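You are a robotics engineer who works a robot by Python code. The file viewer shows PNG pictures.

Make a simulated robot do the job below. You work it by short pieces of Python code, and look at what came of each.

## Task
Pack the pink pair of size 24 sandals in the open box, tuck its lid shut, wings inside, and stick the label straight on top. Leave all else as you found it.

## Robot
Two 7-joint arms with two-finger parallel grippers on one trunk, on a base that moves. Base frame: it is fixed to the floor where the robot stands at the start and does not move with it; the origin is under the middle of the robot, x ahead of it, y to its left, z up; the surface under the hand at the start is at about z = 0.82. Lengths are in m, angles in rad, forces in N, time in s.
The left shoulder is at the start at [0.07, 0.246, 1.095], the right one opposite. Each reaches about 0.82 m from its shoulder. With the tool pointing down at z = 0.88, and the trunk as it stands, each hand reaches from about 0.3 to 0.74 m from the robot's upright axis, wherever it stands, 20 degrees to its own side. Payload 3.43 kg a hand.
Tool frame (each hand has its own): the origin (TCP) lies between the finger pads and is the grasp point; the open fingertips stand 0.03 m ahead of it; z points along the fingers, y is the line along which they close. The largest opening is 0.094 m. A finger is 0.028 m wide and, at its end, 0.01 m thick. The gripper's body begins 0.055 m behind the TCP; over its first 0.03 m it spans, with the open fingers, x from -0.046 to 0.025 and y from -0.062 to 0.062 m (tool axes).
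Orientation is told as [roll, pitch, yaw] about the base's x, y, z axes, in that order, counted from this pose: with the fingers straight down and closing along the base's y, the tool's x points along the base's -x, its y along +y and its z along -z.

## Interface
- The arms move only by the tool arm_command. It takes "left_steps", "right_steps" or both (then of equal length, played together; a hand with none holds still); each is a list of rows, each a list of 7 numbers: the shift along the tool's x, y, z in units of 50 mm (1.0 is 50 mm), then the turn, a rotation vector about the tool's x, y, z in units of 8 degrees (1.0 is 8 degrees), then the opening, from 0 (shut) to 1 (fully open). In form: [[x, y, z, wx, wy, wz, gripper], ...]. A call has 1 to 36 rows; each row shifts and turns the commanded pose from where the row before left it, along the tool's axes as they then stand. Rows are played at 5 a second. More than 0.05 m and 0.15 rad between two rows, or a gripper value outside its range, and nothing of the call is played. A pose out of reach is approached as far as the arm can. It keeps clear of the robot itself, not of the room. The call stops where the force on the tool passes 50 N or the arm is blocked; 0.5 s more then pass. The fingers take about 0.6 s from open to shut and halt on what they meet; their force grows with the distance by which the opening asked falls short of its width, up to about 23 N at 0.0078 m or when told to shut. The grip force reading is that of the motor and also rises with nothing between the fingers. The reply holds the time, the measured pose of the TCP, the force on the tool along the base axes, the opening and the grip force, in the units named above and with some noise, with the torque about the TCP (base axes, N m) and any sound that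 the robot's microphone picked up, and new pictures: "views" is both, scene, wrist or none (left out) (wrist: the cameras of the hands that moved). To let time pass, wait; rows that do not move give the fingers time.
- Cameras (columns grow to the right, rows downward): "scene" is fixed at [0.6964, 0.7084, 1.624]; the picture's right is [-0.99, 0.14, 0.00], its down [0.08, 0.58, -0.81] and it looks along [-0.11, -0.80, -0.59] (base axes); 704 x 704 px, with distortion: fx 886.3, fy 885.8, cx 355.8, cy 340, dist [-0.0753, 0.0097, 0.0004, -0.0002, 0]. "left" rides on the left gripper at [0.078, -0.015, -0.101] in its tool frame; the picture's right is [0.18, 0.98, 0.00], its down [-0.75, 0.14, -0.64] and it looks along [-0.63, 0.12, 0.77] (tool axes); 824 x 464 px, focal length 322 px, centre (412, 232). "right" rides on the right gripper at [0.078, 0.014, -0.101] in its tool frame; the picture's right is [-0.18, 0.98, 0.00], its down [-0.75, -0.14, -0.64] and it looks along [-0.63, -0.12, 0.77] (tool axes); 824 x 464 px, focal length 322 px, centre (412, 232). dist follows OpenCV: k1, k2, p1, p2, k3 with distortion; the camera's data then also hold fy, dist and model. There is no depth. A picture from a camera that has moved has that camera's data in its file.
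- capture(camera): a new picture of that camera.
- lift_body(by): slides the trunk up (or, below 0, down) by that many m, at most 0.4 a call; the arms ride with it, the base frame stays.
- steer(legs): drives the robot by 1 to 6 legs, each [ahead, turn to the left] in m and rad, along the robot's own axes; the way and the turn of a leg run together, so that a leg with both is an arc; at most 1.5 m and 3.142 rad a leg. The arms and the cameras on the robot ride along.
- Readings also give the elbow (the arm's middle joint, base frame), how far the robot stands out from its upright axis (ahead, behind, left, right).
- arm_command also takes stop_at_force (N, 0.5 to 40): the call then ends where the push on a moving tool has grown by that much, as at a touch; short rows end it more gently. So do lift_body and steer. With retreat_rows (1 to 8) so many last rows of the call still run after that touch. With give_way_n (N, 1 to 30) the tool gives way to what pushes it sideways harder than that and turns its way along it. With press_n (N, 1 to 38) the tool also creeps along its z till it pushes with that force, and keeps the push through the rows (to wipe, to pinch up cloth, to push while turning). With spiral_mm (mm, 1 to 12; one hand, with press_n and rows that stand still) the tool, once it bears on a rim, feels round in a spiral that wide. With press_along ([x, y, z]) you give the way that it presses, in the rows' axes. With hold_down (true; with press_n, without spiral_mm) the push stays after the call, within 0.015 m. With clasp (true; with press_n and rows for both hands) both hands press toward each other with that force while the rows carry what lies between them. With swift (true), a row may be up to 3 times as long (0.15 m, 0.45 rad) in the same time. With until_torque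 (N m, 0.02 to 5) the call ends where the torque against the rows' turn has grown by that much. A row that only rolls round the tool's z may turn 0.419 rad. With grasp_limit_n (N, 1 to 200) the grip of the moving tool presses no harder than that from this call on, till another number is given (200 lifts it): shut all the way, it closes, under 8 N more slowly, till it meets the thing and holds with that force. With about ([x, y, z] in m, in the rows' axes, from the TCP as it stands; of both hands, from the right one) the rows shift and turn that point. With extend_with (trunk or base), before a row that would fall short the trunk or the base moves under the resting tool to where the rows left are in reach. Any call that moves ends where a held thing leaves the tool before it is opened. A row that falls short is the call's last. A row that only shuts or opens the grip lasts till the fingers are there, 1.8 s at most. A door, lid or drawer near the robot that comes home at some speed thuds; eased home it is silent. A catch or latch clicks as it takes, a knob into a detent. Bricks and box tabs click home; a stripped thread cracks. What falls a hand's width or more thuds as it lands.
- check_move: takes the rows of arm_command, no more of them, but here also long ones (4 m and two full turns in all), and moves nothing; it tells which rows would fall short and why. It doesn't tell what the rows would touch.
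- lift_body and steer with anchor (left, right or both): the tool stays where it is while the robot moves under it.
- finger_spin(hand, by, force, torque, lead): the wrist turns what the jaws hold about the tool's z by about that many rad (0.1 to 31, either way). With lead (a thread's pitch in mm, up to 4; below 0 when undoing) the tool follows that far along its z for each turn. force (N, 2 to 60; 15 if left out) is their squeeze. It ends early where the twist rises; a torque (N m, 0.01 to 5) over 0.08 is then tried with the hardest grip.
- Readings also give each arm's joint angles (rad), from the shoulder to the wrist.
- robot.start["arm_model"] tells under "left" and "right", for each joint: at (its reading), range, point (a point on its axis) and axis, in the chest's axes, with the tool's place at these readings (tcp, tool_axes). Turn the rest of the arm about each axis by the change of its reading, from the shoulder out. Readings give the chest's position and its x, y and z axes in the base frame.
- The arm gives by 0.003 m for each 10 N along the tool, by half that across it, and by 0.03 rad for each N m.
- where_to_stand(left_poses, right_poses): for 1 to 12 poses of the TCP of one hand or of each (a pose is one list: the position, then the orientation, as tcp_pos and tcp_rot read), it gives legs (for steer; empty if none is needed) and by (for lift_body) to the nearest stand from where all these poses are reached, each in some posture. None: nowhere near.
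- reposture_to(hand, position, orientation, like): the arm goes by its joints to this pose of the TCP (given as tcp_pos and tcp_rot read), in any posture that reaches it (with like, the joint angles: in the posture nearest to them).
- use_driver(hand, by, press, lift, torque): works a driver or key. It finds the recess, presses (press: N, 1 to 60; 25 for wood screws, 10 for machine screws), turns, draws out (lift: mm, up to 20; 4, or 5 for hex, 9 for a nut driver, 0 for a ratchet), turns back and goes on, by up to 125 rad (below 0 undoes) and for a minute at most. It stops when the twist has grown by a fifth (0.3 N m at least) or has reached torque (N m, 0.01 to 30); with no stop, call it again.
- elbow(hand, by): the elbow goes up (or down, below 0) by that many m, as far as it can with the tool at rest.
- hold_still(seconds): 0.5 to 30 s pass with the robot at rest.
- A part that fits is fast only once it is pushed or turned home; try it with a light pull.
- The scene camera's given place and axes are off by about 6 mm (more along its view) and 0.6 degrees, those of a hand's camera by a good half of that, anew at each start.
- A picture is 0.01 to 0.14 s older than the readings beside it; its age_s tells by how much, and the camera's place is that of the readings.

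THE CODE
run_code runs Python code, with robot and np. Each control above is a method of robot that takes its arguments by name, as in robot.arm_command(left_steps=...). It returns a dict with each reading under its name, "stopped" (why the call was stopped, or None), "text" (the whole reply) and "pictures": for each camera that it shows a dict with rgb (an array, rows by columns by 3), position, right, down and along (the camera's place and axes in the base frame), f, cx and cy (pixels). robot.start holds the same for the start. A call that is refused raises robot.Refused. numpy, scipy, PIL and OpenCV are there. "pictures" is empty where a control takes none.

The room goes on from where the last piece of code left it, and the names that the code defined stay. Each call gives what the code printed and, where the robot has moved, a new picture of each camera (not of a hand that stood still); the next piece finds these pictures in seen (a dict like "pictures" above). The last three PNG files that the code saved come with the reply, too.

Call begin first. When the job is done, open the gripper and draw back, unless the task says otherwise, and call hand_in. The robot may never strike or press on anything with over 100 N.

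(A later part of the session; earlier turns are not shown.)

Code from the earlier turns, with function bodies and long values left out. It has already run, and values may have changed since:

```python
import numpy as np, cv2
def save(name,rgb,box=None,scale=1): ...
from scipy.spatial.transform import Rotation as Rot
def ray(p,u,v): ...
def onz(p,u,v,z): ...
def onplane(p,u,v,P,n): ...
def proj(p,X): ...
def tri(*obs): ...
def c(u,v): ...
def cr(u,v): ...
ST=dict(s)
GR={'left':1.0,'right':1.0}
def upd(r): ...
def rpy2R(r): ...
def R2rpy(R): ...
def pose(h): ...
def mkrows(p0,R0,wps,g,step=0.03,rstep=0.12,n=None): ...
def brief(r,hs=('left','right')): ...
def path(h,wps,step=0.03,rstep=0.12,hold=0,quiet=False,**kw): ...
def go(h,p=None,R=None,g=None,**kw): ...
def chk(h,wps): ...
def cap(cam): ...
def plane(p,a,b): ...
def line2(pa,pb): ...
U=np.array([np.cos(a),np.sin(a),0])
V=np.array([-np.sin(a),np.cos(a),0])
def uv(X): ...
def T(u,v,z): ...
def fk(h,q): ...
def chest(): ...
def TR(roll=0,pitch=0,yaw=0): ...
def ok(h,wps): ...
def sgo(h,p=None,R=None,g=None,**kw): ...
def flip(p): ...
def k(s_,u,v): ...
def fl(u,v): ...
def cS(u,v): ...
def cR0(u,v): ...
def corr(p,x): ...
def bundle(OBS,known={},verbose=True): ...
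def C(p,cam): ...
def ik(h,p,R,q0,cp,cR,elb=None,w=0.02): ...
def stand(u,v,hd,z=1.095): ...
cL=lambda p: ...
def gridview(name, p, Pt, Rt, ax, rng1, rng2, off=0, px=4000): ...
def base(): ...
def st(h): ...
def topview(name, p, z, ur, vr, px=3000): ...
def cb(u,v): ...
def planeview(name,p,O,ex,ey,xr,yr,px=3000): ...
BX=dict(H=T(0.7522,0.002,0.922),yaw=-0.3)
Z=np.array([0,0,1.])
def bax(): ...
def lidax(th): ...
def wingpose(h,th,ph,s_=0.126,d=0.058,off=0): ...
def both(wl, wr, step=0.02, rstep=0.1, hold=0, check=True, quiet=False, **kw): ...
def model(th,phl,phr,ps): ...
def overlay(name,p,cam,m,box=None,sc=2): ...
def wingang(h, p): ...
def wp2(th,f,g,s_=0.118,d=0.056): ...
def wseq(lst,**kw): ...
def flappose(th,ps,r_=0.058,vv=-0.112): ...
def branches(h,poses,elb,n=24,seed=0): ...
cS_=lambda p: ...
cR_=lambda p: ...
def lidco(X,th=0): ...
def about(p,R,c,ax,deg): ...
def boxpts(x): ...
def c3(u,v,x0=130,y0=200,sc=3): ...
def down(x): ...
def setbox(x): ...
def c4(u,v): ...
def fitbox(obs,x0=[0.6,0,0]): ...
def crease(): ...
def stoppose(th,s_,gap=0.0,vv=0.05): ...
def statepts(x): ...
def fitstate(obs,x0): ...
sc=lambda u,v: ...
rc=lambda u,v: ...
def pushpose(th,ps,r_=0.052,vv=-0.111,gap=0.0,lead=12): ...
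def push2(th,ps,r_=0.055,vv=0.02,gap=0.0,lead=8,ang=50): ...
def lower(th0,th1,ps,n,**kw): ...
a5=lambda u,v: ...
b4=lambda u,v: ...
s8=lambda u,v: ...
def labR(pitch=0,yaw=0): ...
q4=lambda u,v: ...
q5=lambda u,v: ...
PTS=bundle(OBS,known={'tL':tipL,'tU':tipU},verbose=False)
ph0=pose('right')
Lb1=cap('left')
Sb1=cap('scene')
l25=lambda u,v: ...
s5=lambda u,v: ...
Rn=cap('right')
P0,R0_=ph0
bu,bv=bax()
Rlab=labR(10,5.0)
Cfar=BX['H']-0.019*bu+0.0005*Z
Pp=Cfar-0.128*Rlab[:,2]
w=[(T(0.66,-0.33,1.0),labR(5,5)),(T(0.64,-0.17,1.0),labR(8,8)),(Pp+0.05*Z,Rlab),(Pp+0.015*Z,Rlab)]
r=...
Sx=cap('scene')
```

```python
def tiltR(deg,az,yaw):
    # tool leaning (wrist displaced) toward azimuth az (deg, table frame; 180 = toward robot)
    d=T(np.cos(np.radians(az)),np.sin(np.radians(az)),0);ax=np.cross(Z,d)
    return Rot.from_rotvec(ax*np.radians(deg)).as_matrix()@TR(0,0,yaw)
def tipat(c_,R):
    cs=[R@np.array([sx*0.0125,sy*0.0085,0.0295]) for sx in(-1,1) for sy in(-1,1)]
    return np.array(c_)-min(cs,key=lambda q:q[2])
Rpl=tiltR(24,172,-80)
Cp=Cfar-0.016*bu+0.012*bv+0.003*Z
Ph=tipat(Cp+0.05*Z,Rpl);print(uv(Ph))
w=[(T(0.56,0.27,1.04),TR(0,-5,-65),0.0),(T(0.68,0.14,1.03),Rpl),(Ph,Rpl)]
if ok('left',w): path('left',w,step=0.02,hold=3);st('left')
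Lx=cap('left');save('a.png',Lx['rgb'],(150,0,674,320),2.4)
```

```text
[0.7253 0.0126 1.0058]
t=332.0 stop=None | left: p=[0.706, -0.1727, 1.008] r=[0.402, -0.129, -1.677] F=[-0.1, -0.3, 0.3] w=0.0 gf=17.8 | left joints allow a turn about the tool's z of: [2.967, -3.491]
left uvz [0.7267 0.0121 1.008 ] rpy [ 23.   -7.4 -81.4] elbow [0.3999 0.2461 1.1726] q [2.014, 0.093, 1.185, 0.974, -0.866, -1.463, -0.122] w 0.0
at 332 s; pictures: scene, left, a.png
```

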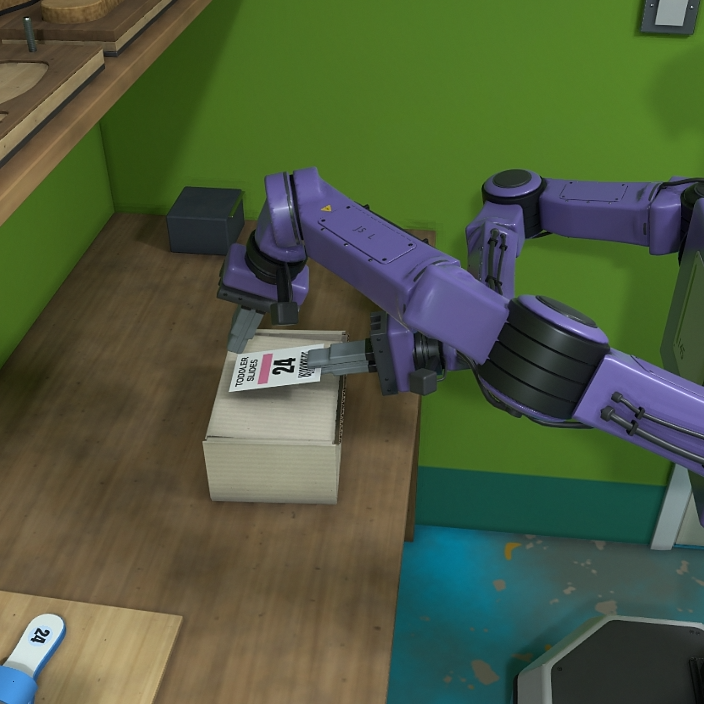

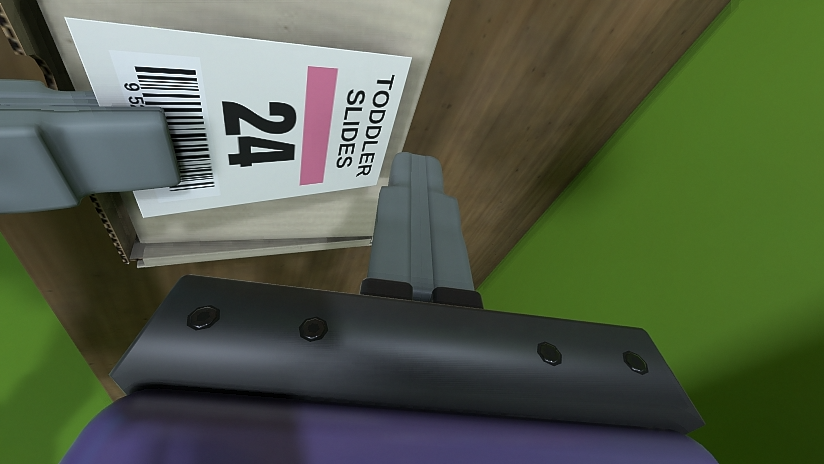

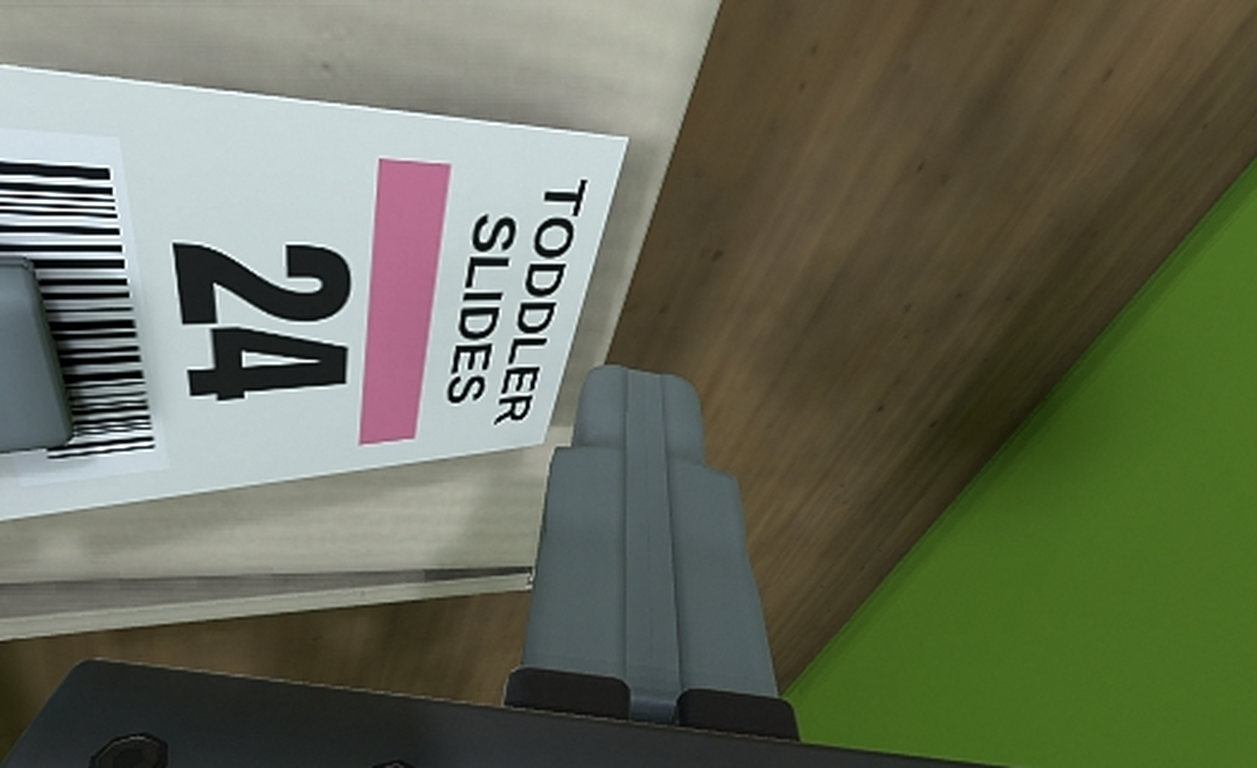

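```python
l24=lambda u,v:c3(u,v,150,0,2.4)
pr,Rr=pose('right');Lq=cL(Lx)
def ang(A,B,ref): d=uv(B)-uv(A);return round((np.degrees(np.arctan2(d[1],d[0]))-ref+90)%180-90,2)
FLc,FRc,NLc,NRc=[onplane(Lq,*q,pr,Rr[:,1]) for q in(l24(628,138),l24(544,443),(65,17),(142,217))]
print([uv(x) for x in(FLc,FRc,NLc,NRc)])
print('label',ang(FRc,FLc,90),ang(NRc,NLc,90),ang(NLc,FLc,0),ang(NRc,FRc,0))
B1,B2=onz(Lq,*l24(721,0),0.922),onz(Lq,*l24(607,365),0.922);S1_,S2_=onz(Lq,137,267.5,0.9215),onz(Lq,*l24(528,589),0.9215)
print('box',ang(B2,B1,90),ang(S1_,S2_,0),uv(B1),uv(B2),uv(S1_),uv(S2_))
print('far margin',(B1-FLc)@bu,(B2-FRc)@bu,'side',(FRc-S2_)@bv)
```

```text
[array([0.7421, 0.0459, 0.9346]), array([ 0.7485, -0.03  ,  0.9347]), array([0.6299, 0.037 , 0.9548]), array([ 0.6355, -0.0391,  0.955 ])]
label 4.84 4.21 4.57 4.61
box 5.23 4.56 [0.7576 0.0704 0.922 ] [ 0.7652 -0.0126  0.922 ] [ 0.6189 -0.1176  0.9215] [ 0.7705 -0.1055  0.9215]
far margin 0.01749417519227469 0.018073547870812418 side 0.07708677840189354
at 332 s; pictures: none, as the robot has not moved
```

```python
pr,Rr=pose('right')
r=go('right',pr-0.0125*Z,None,step=0.0015,stop_at_force=2,hold=2);st('right');print(uv(ST['right_force']),uv(ST['right_moment']))
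Lx=cap('left');save('a.png',Lx['rgb'],(250,20,500,260),4);save('b.png',cap('right')['rgb'],(320,20,470,200),5)
```

```text
t=334.4 stop=None | right: p=[0.5985, -0.1576, 0.9441] r=[1.393, 0.0, -1.738] F=[0.4, 0.2, 0.4] w=0.0 gf=20.7 | right joints allow a turn about the tool's z of: [4.363, -3.665]
right uvz [ 0.6189 -0.0006  0.9441] rpy [ 79.8   0.  -84.9] elbow [ 0.3902 -0.3496  1.0013] q [1.382, 0.471, 1.52, 2.007, -0.569, 1.728, -0.501] w 0.0
[0.3362 0.295  0.4   ] [-0.0438  0.0092  0.01  ]
at 334 s; pictures: scene, right, a.png, b.png
```

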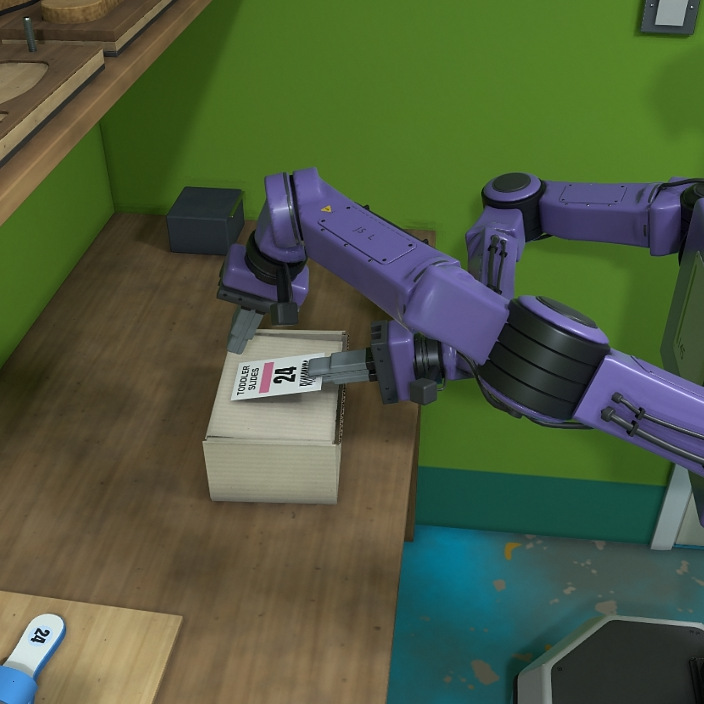

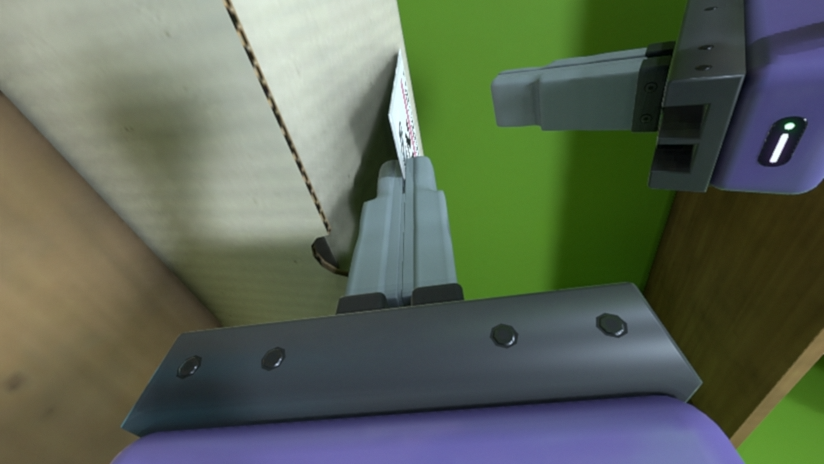

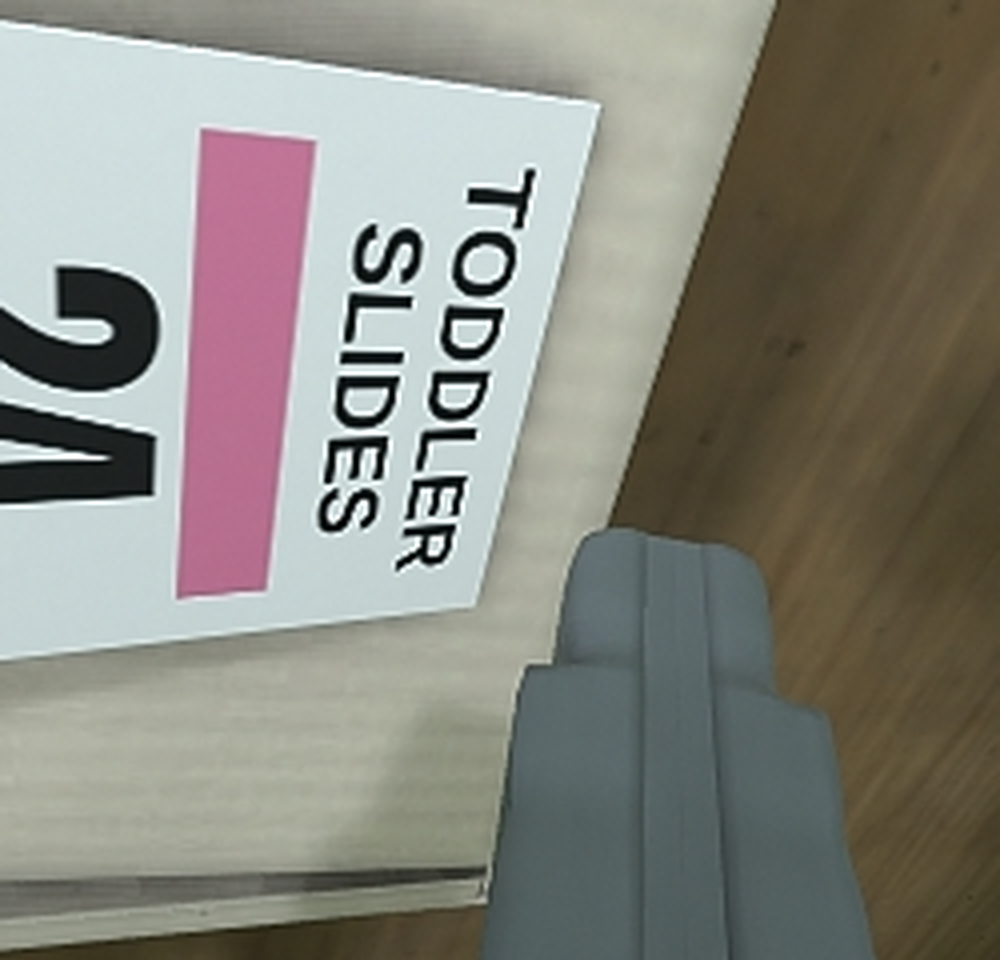

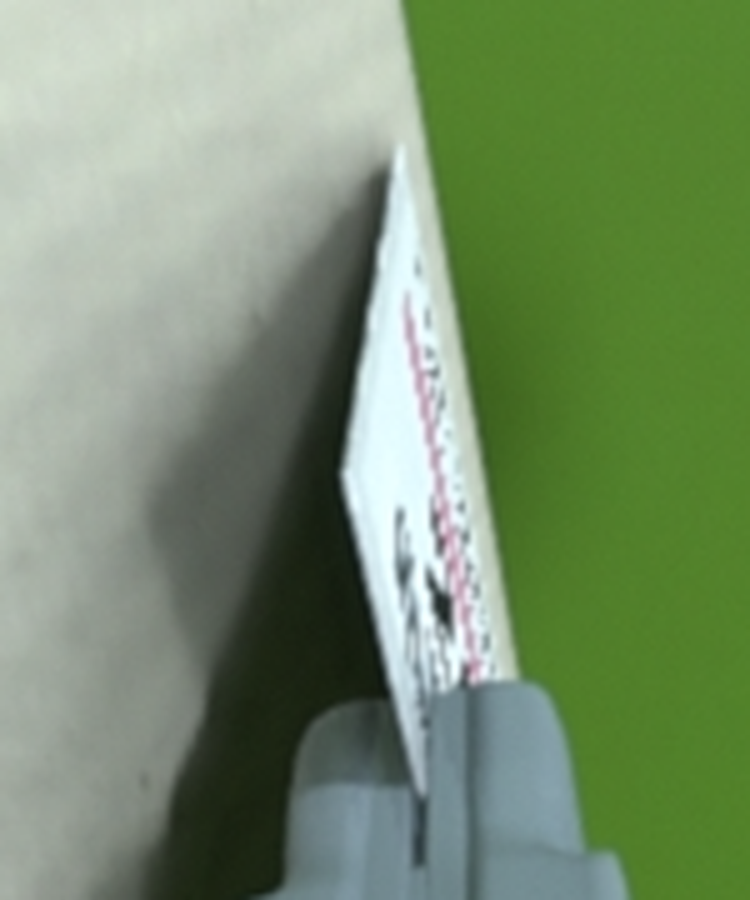

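```python
Cp=Cfar-0.013*bu+0.008*bv
r=go('left',tipat(Cp+0.012*Z,Rpl),Rpl,step=0.01,stop_at_force=3)
if not r['stopped']:
    r=go('left',tipat(Cp-0.001*Z,Rpl),Rpl,step=0.0015,stop_at_force=2)
st('left')
_,Rl_=pose('left');dn=[float(x) for x in Rl_.T@(-Z)]
r=upd(robot.arm_command(left_steps=[[0,0,0,0,0,0,0]]*8,press_n=3,press_along=dn,hold_down=True));brief(r);st('left')
save('a.png',cap('left')['rgb'],(150,0,674,320),2.4)
```

```text
t=336.6 stop=None | left: p=[0.7073, -0.1766, 0.9647] r=[0.402, -0.129, -1.677] F=[-0.2, 0.6, 0.5] w=0.0 gf=18.0 | left joints allow a turn about the tool's z of: [2.967, -3.491]
t=339.0 stop=stopped in row 9 (left hand): the force on the tool changed by as much as was asked; the commanded pose now lies on the row's line, as far along as the tool got | left: p=[0.7074, -0.1778, 0.9547] r=[0.393, -0.119, -1.677] F=[1.0, 0.3, 1.2] w=0.0 gf=18.0 | left joints allow a turn about the tool's z of: [2.967, -3.491] | stopped in row 9 (left hand): the force on the tool changed by as much as was asked; the commanded pose now lies on the row's line, as far along as the tool got
left uvz [0.7294 0.0075 0.9547] rpy [ 22.5  -6.8 -81.4] elbow [0.4067 0.2462 1.1466] q [1.937, 0.084, 1.155, 0.995, -0.946, -1.375, -0.113] w 0.0
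t=340.7 stop=None | left: p=[0.7073, -0.1778, 0.9543] r=[0.393, -0.12, -1.679] F=[0.2, -0.2, 2.4] w=0.0 gf=17.9 | right: p=[0.5981, -0.1578, 0.9436] r=[1.387, -0.001, -1.742] F=[0.5, 0.2, -1.7] w=0.0 gf=20.5 | left joints allow a turn about the tool's z of: [2.967, -3.491]
left uvz [0.7293 0.0075 0.9543] rpy [ 22.5  -6.9 -81.5] elbow [0.4067 0.2462 1.1466] q [1.937, 0.084, 1.154, 0.997, -0.948, -1.374, -0.113] w 0.0
at 341 s; pictures: scene, left, a.png
```

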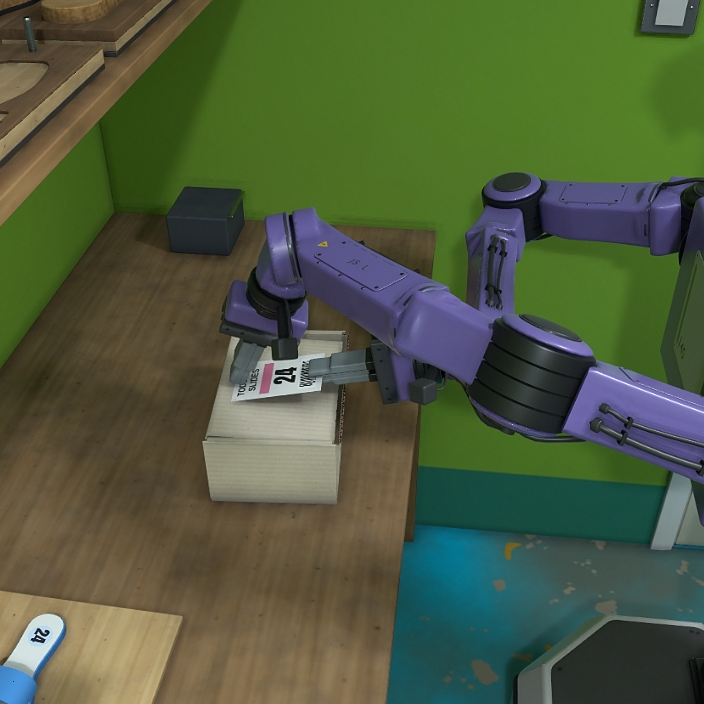

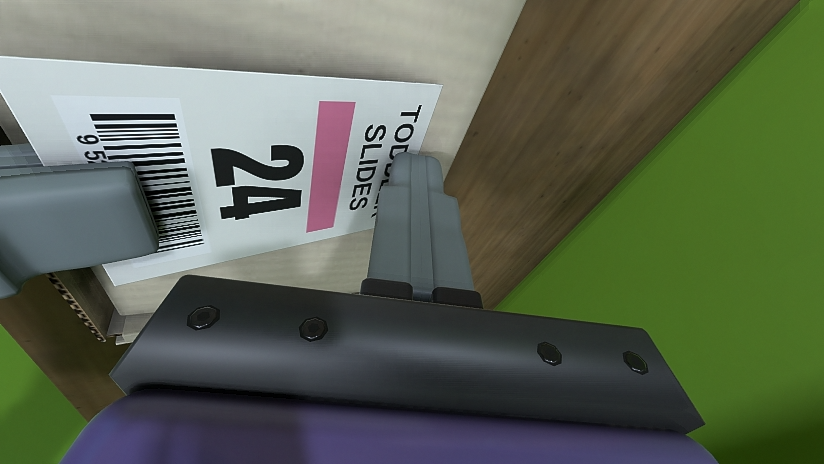

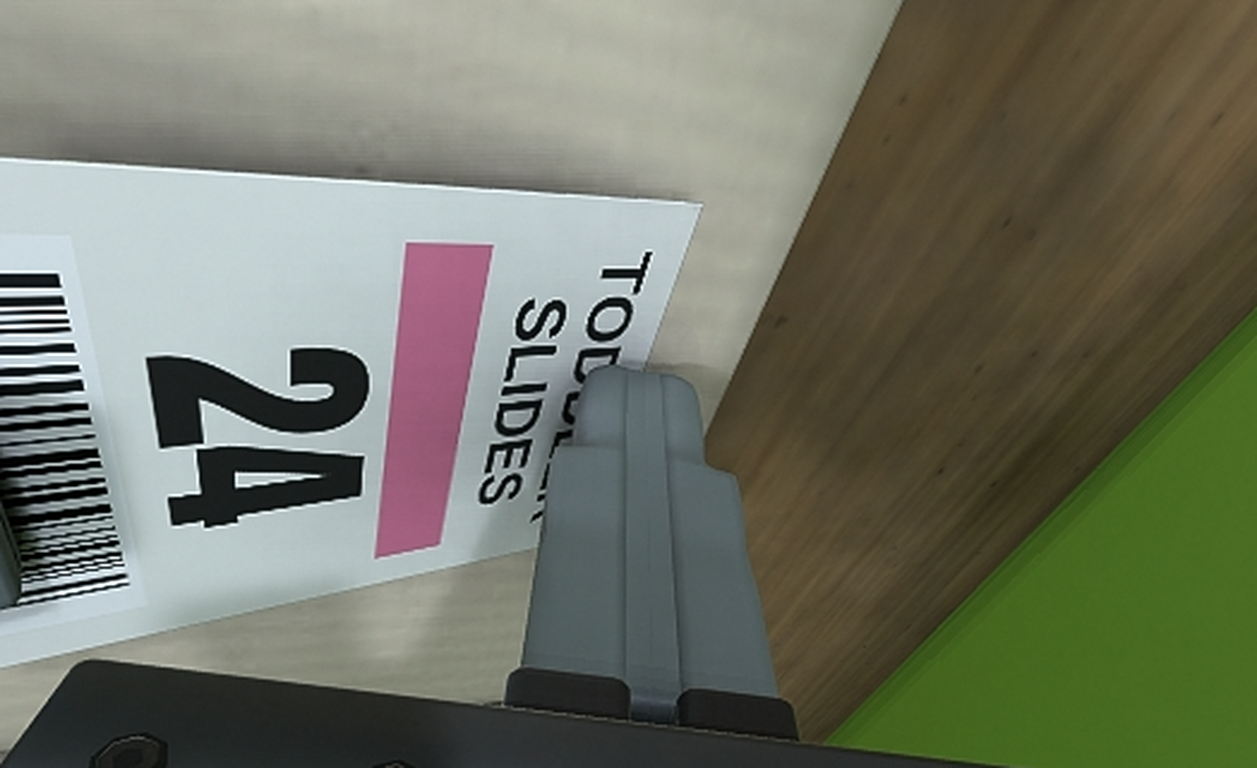

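```python
r=upd(robot.arm_command(right_steps=[[0,0,0,0,0,0,0.06]]*6));GR['right']=0.06;brief(r)
save('a.png',cap('left')['rgb'],(0,0,524,320),2)
r=upd(robot.arm_command(right_steps=[[0,0,-0.04,0,0,0,0.06]]*12+[[0,0,0,0,0,0,0.06]]*5));brief(r)
save('b.png',cap('left')['rgb'],(0,0,524,320),2)
save('c.png',cap('scene')['rgb'],(190,290,400,520),4.5)
```

```text
t=342.3 stop=None | left: p=[0.707, -0.1759, 0.9538] r=[0.393, -0.12, -1.679] F=[1.2, 0.1, 3.2] w=0.0 gf=18.3 | right: p=[0.5979, -0.1578, 0.9436] r=[1.387, -0.001, -1.742] F=[0.3, -0.6, -0.1] w=0.0058 gf=0.1 | right joints allow a turn about the tool's z of: [4.363, -3.665]
t=345.8 stop=None | left: p=[0.7068, -0.1772, 0.9518] r=[0.393, -0.12, -1.679] F=[0.9, -1.1, 2.4] w=0.0 gf=18.4 | right: p=[0.5754, -0.1535, 0.9488] r=[1.387, -0.001, -1.742] F=[-0.1, -0.8, -0.4] w=0.0057 gf=0.1 | right joints allow a turn about the tool's z of: [4.363, -3.665]
at 346 s; pictures: scene, right, a.png, b.png, c.png
```

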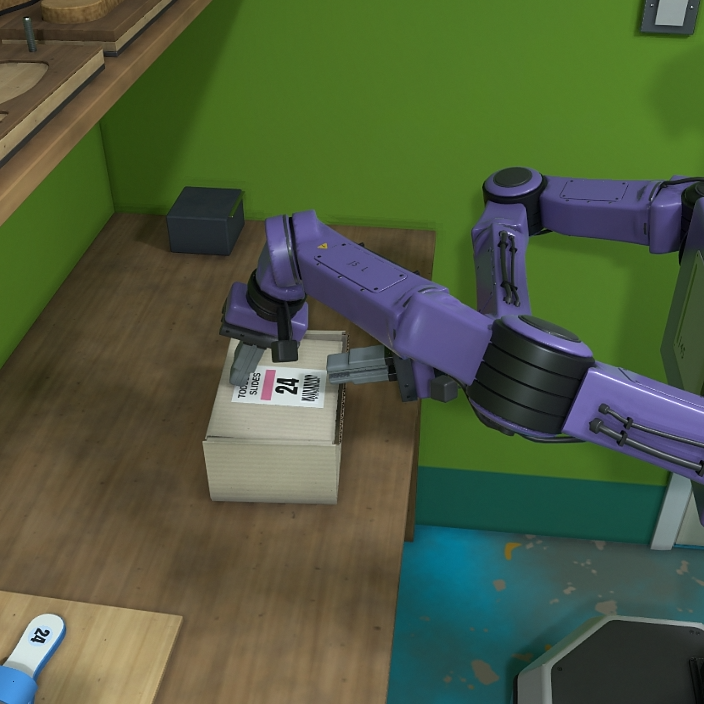

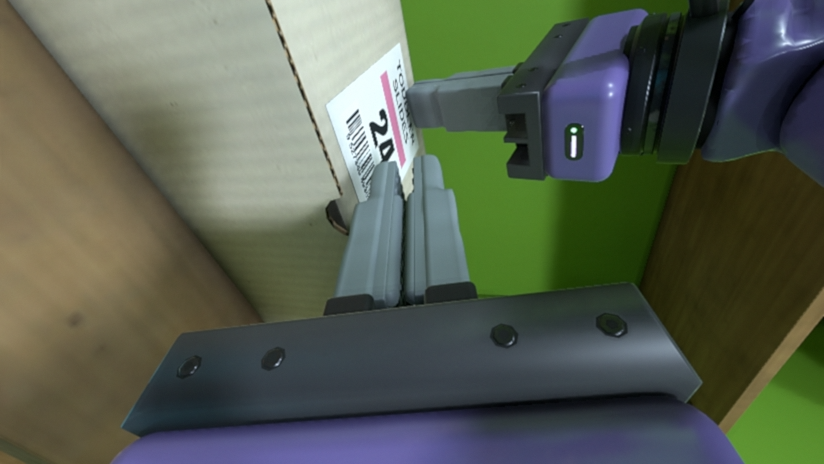

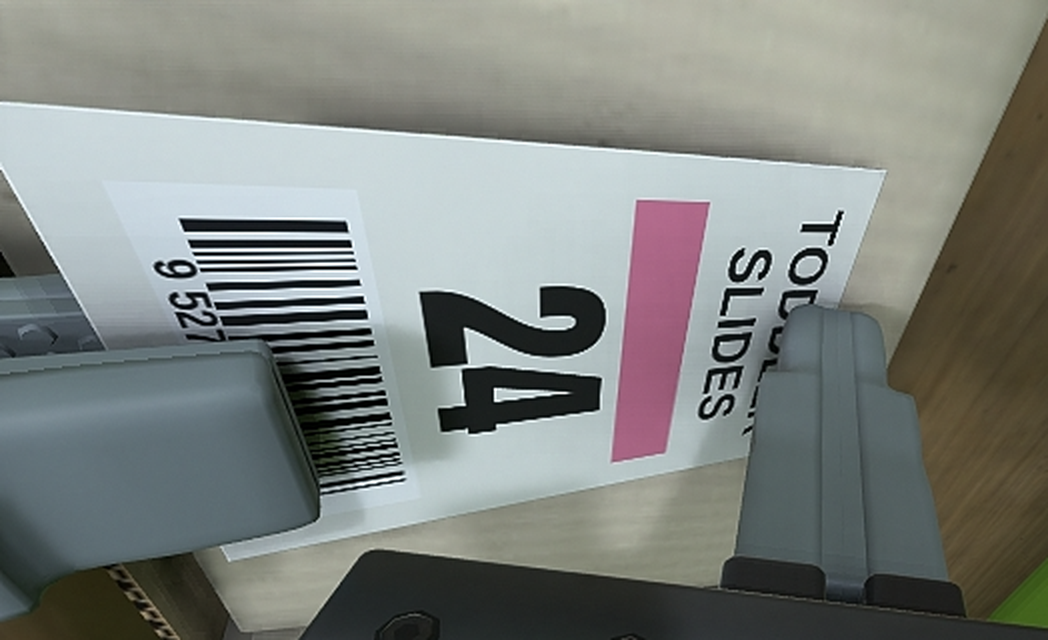

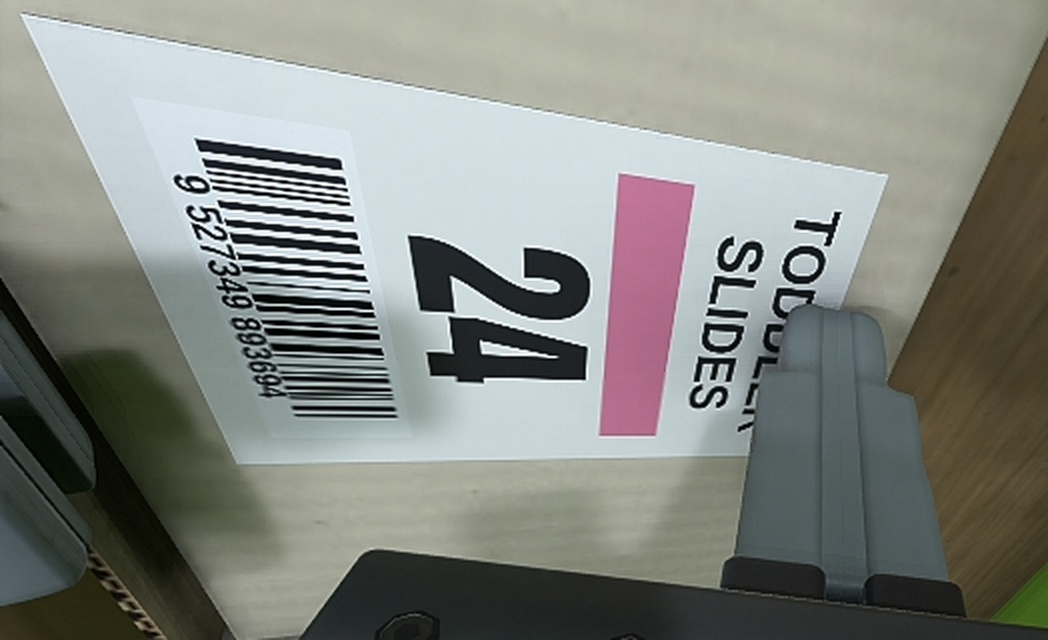

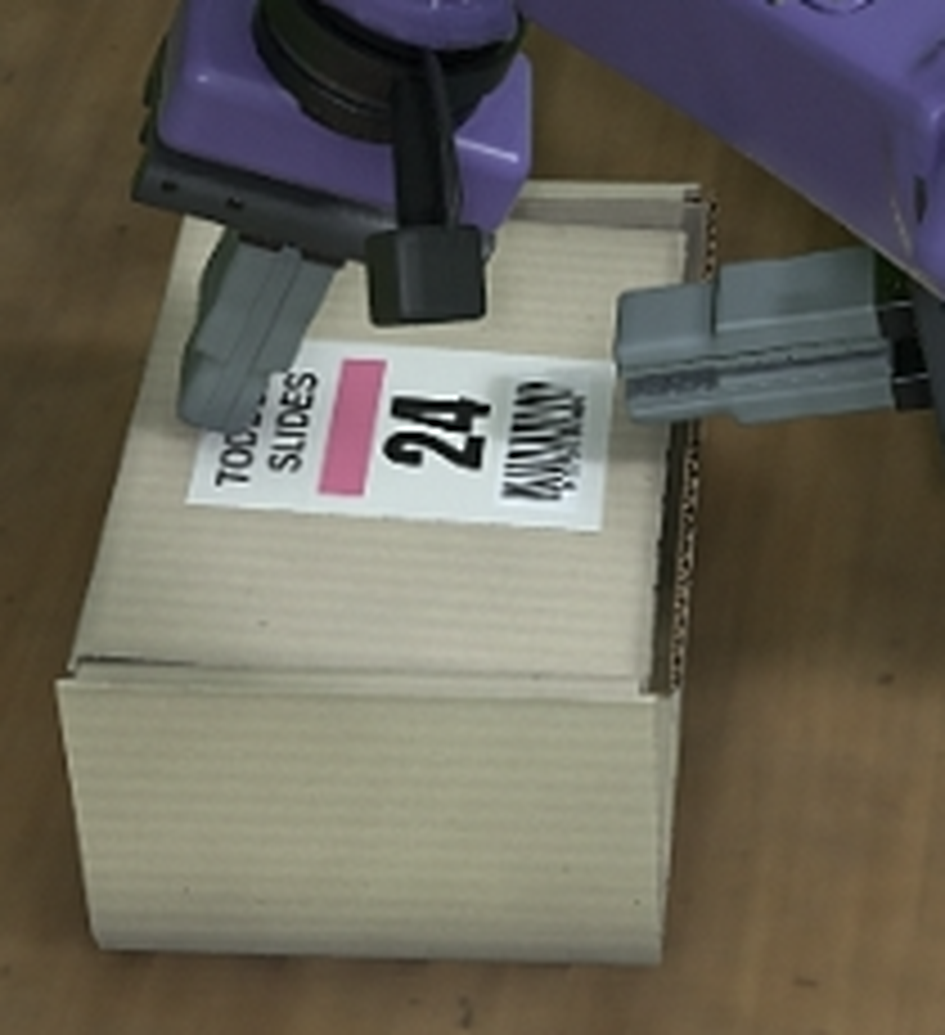

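```python
_,Rl_=pose('left');dn=[float(x) for x in Rl_.T@(-Z)]
r=upd(robot.arm_command(left_steps=[[0,0,0,0,0,0,0]]*12,press_n=6,press_along=dn));brief(r,('left',))
pl,_=pose('left');go('left',pl+0.015*Z,Rpl,step=0.004,quiet=True)
p,R=pose('right');sgo('right',p-0.02*U-0.14*V+0.03*Z,R,g=0.0,step=0.02)
def lidpt(s_,b_,th=-3.0):
    es,en=lidax(th);return BX['H']+s_*es+b_*bv+0.002*Z
def dab(s_,b_,F,th=-3.0,n=8):
    c_=lidpt(s_,b_,th)
    go('left',tipat(c_+0.012*Z,Rpl),Rpl,step=0.012,quiet=True)
    r=go('left',tipat(c_-0.006*Z,Rpl),Rpl,step=0.002,stop_at_force=1.5,quiet=True);z0=pose('left')[0][2]
    r=upd(robot.arm_command(left_steps=[[0,0,0,0,0,0,0]]*n,press_n=F,press_along=dn));p_,R_=pose('left')
    print(s_,b_,'touch',round(z0,4),'end',round(p_[2],4),'F',uv(r['left_force']),r['stopped'],[l for l in r['text'].split('\n') if 'sound' in l or 'click' in l])
    go('left',p_+0.014*Z,Rpl,step=0.005,quiet=True)
dab(0.076,0.01,5,n=12)
Lx=cap('left');save('a.png',cap('scene')['rgb'],(190,290,400,520),4.5)
```

```text
t=348.4 stop=None | left: p=[0.7067, -0.1772, 0.9513] r=[0.396, -0.121, -1.676] F=[0.9, -0.5, 6.1] w=0.0 gf=18.2 | left joints allow a turn about the tool's z of: [2.967, -3.491]
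t=351.8 stop=None | right: p=[0.5188, -0.2819, 0.977] r=[1.387, 0.0, -1.738] F=[-0.3, -0.1, 0.4] w=0.0 gf=18.3 | right joints allow a turn about the tool's z of: [4.014, -4.363]
0.076 0.01 touch 0.9485 end 0.9485 F [0.9371 0.7628 5.4   ] None []
at 359 s; pictures: scene, right, left, a.png
```

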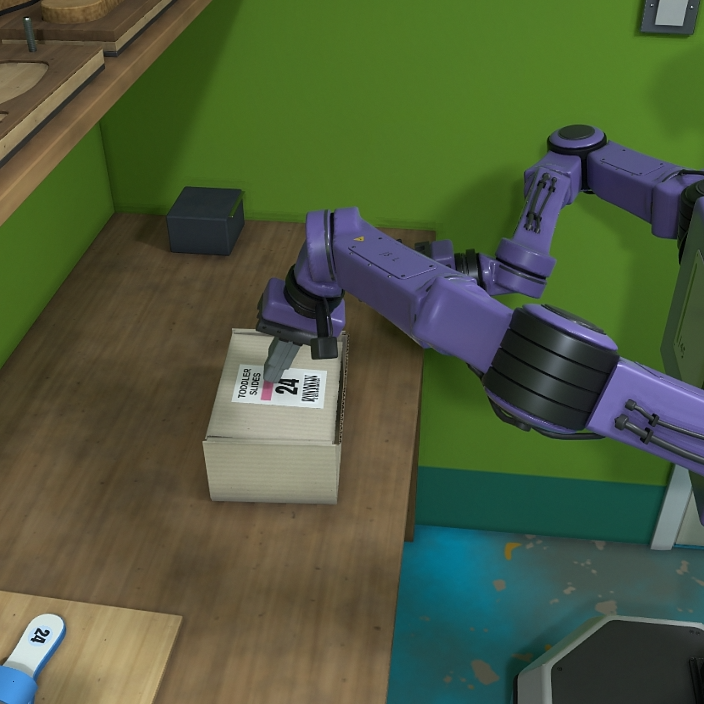

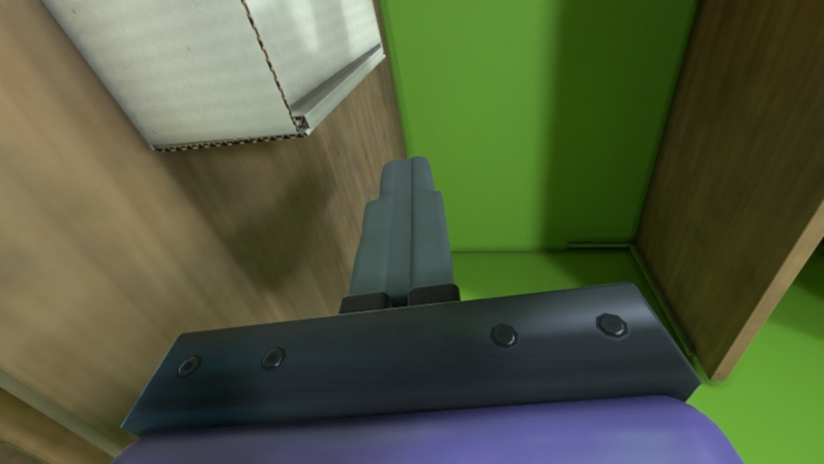

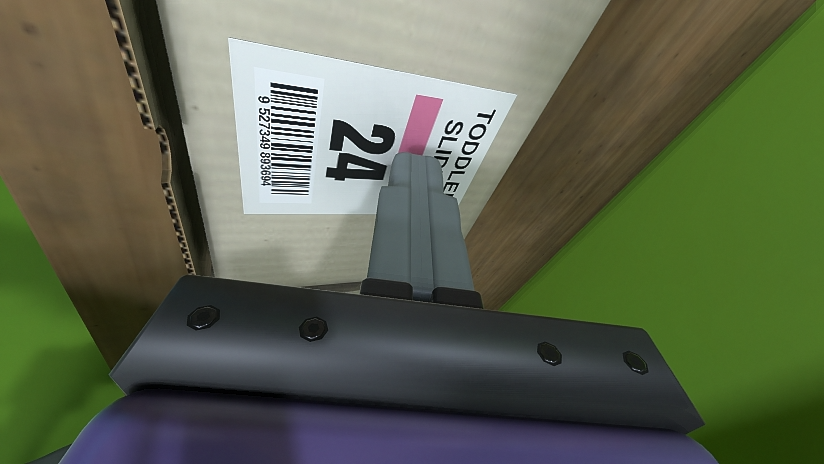

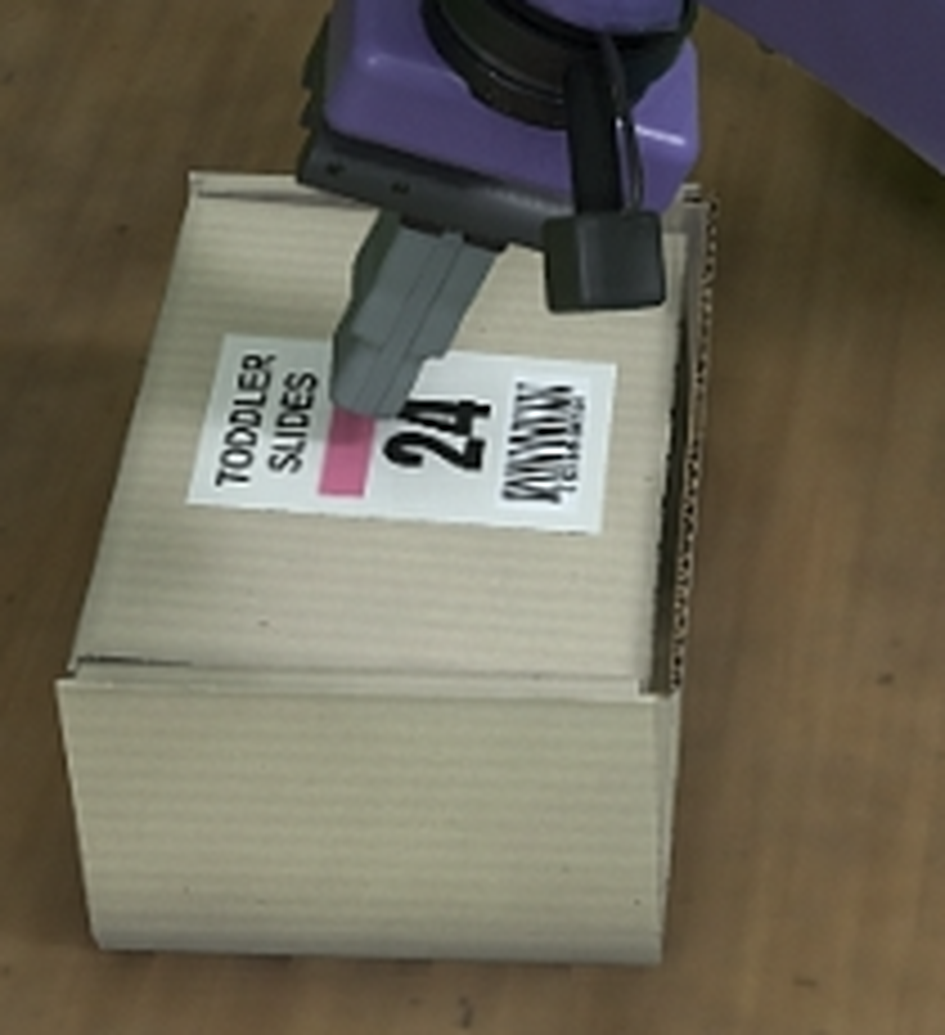

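```python
for s_,b_,F in((0.034,0.028,7),(0.034,-0.018,7),(0.078,-0.018,6),(0.122,-0.018,5),(0.122,0.028,5),(0.078,0.028,6),(0.118,0.006,6),(0.078,0.006,9)):
    dab(s_,b_,F,n=7)
save('a.png',cap('scene')['rgb'],(190,290,400,520),4.5)
```

```text
0.034 0.028 touch 0.952 end 0.9509 F [ 1.0434 -0.0364  6.6   ] None []
0.034 -0.018 touch 0.9522 end 0.9507 F [ 1.1401 -0.011   5.9   ] None []
0.078 -0.018 touch 0.9494 end 0.9477 F [ 1.267  -0.4947  4.7   ] None []
0.122 -0.018 touch 0.9457 end 0.9467 F [ 0.7786 -0.2093  5.1   ] None []
0.122 0.028 touch 0.9455 end 0.9451 F [0.092  0.4377 4.8   ] None []
0.078 0.028 touch 0.9496 end 0.9475 F [1.7157 0.5535 4.8   ] None []
0.118 0.006 touch 0.9464 end 0.9456 F [0.555 0.249 5.6  ] None []
0.078 0.006 touch 0.9478 end 0.9471 F [1.573  0.3093 8.9   ] None []
at 412 s; pictures: scene, left, a.png
```

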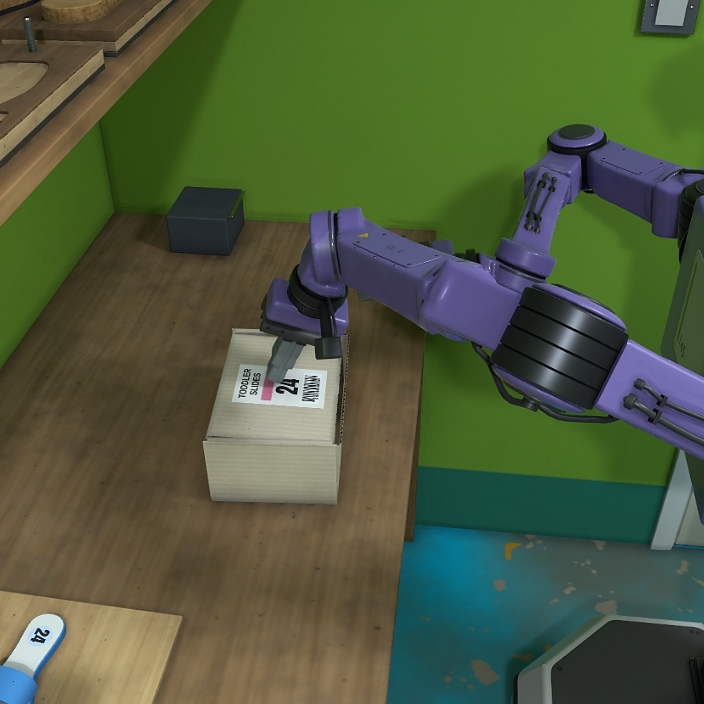

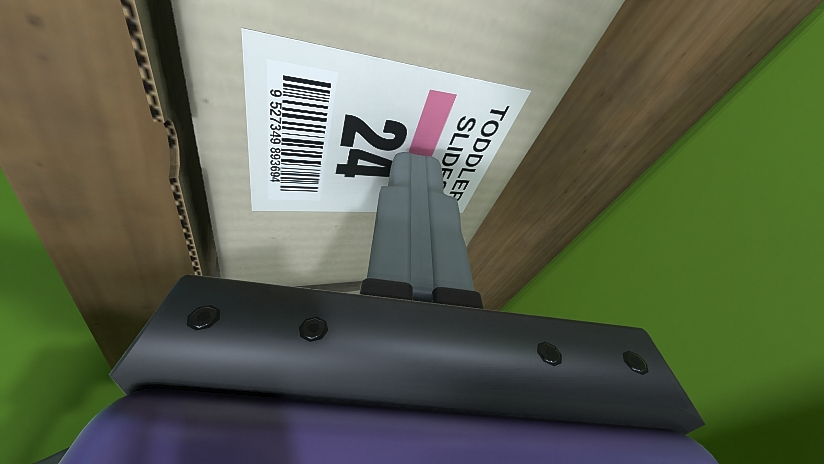

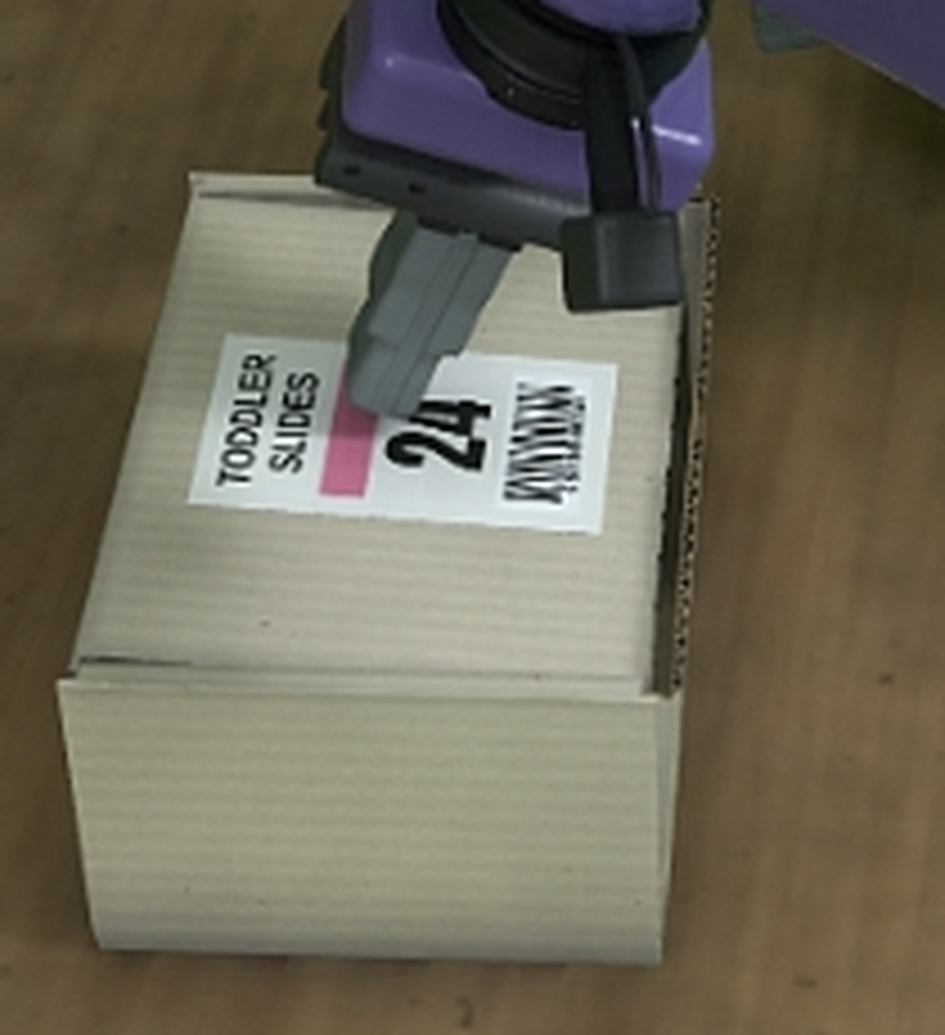

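```python
print(st('left')); print(st('right'))
p,R=pose('left')
print(uv(p))
r=sgo('left',p+np.array([0,0,0.07]),R)
brief(r) if r is not None else None
c=cap('scene')
save('s.png',c['rgb'])
```

```text
left uvz [0.6822 0.0021 0.9563] rpy [ 22.9  -7.4 -81.2] elbow [0.387  0.2645 1.1901] q [2.105, 0.138, 1.021, 1.285, -0.906, -1.244, 0.009] w 0.0
None
right uvz [ 0.5734 -0.1429  0.9766] rpy [ 79.5   0.1 -85. ] elbow [ 0.29   -0.4793  1.0323] q [1.426, 1.049, 1.548, 2.419, -0.422, 1.51, -0.45] w 0.0
None
[0.6822 0.0021 0.9563]
t=414.0 stop=None | left: p=[0.6623, -0.1703, 1.0279] r=[0.396, -0.128, -1.67] F=[0.8, 0.0, -0.2] w=0.0 gf=17.6 | left joints allow a turn about the tool's z of: [3.142, -3.491]
t=414.0 stop=None | left: p=[0.6623, -0.1703, 1.0279] r=[0.396, -0.128, -1.67] F=[0.8, 0.0, -0.2] w=0.0 gf=17.6 | right: p=[0.5184, -0.2836, 0.9765] r=[1.387, 0.001, -1.74] F=[0.2, -0.2, -0.1] w=0.0 gf=18.6 | left joints allow a turn about the tool's z of: [3.142, -3.491]
at 414 s; pictures: scene, left, s.png
```

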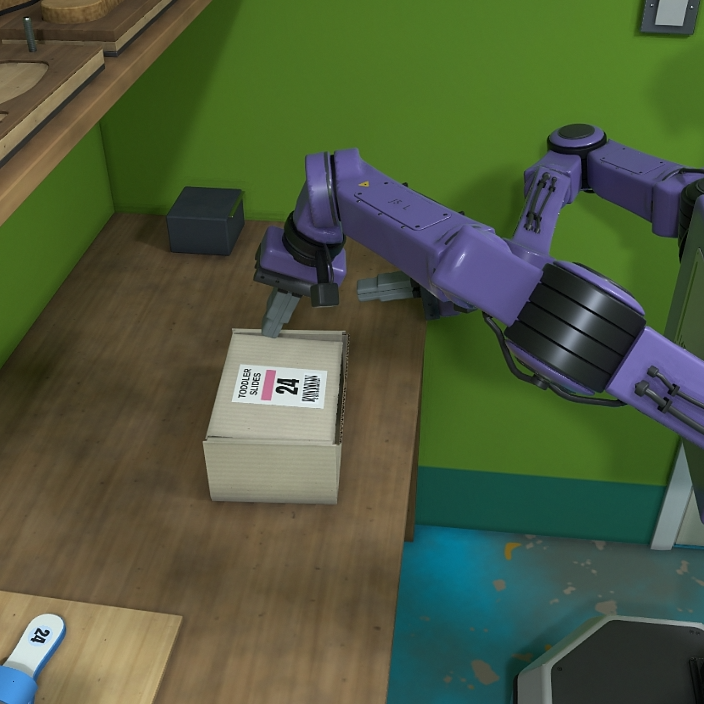

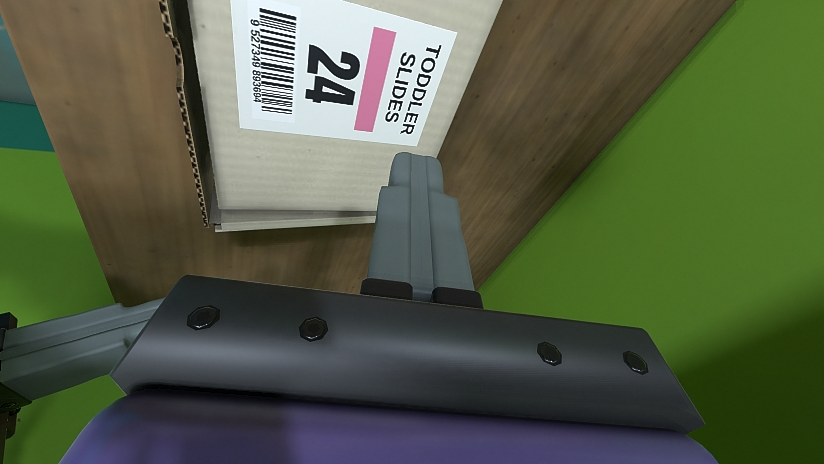

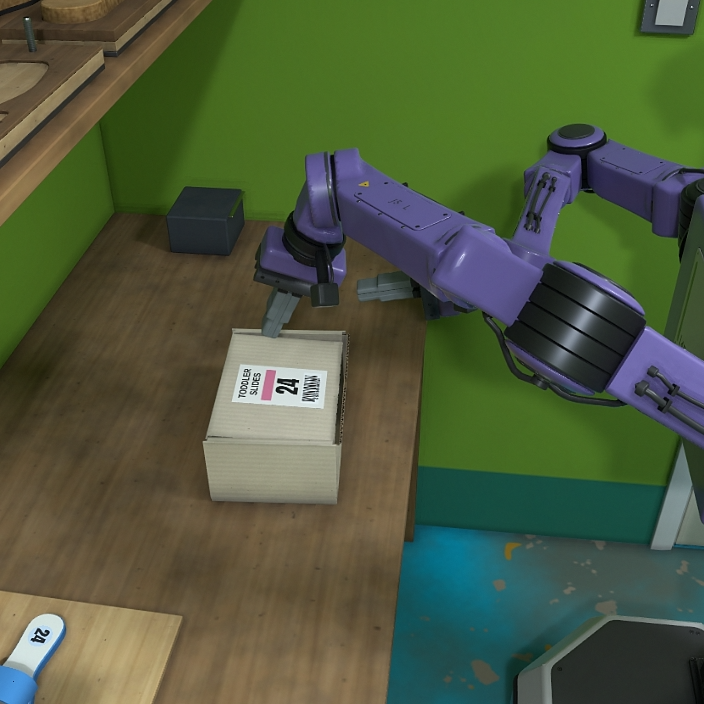

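```python
c=cap('scene')
save('s.png',c['rgb'],(180,300,380,520),4)
c=cap('right')
save('r.png',c['rgb'])
c=cap('left')
save('l.png',c['rgb'],(140,0,520,260),3)
```

```text
at 414 s; pictures: s.png, r.png, l.png
```

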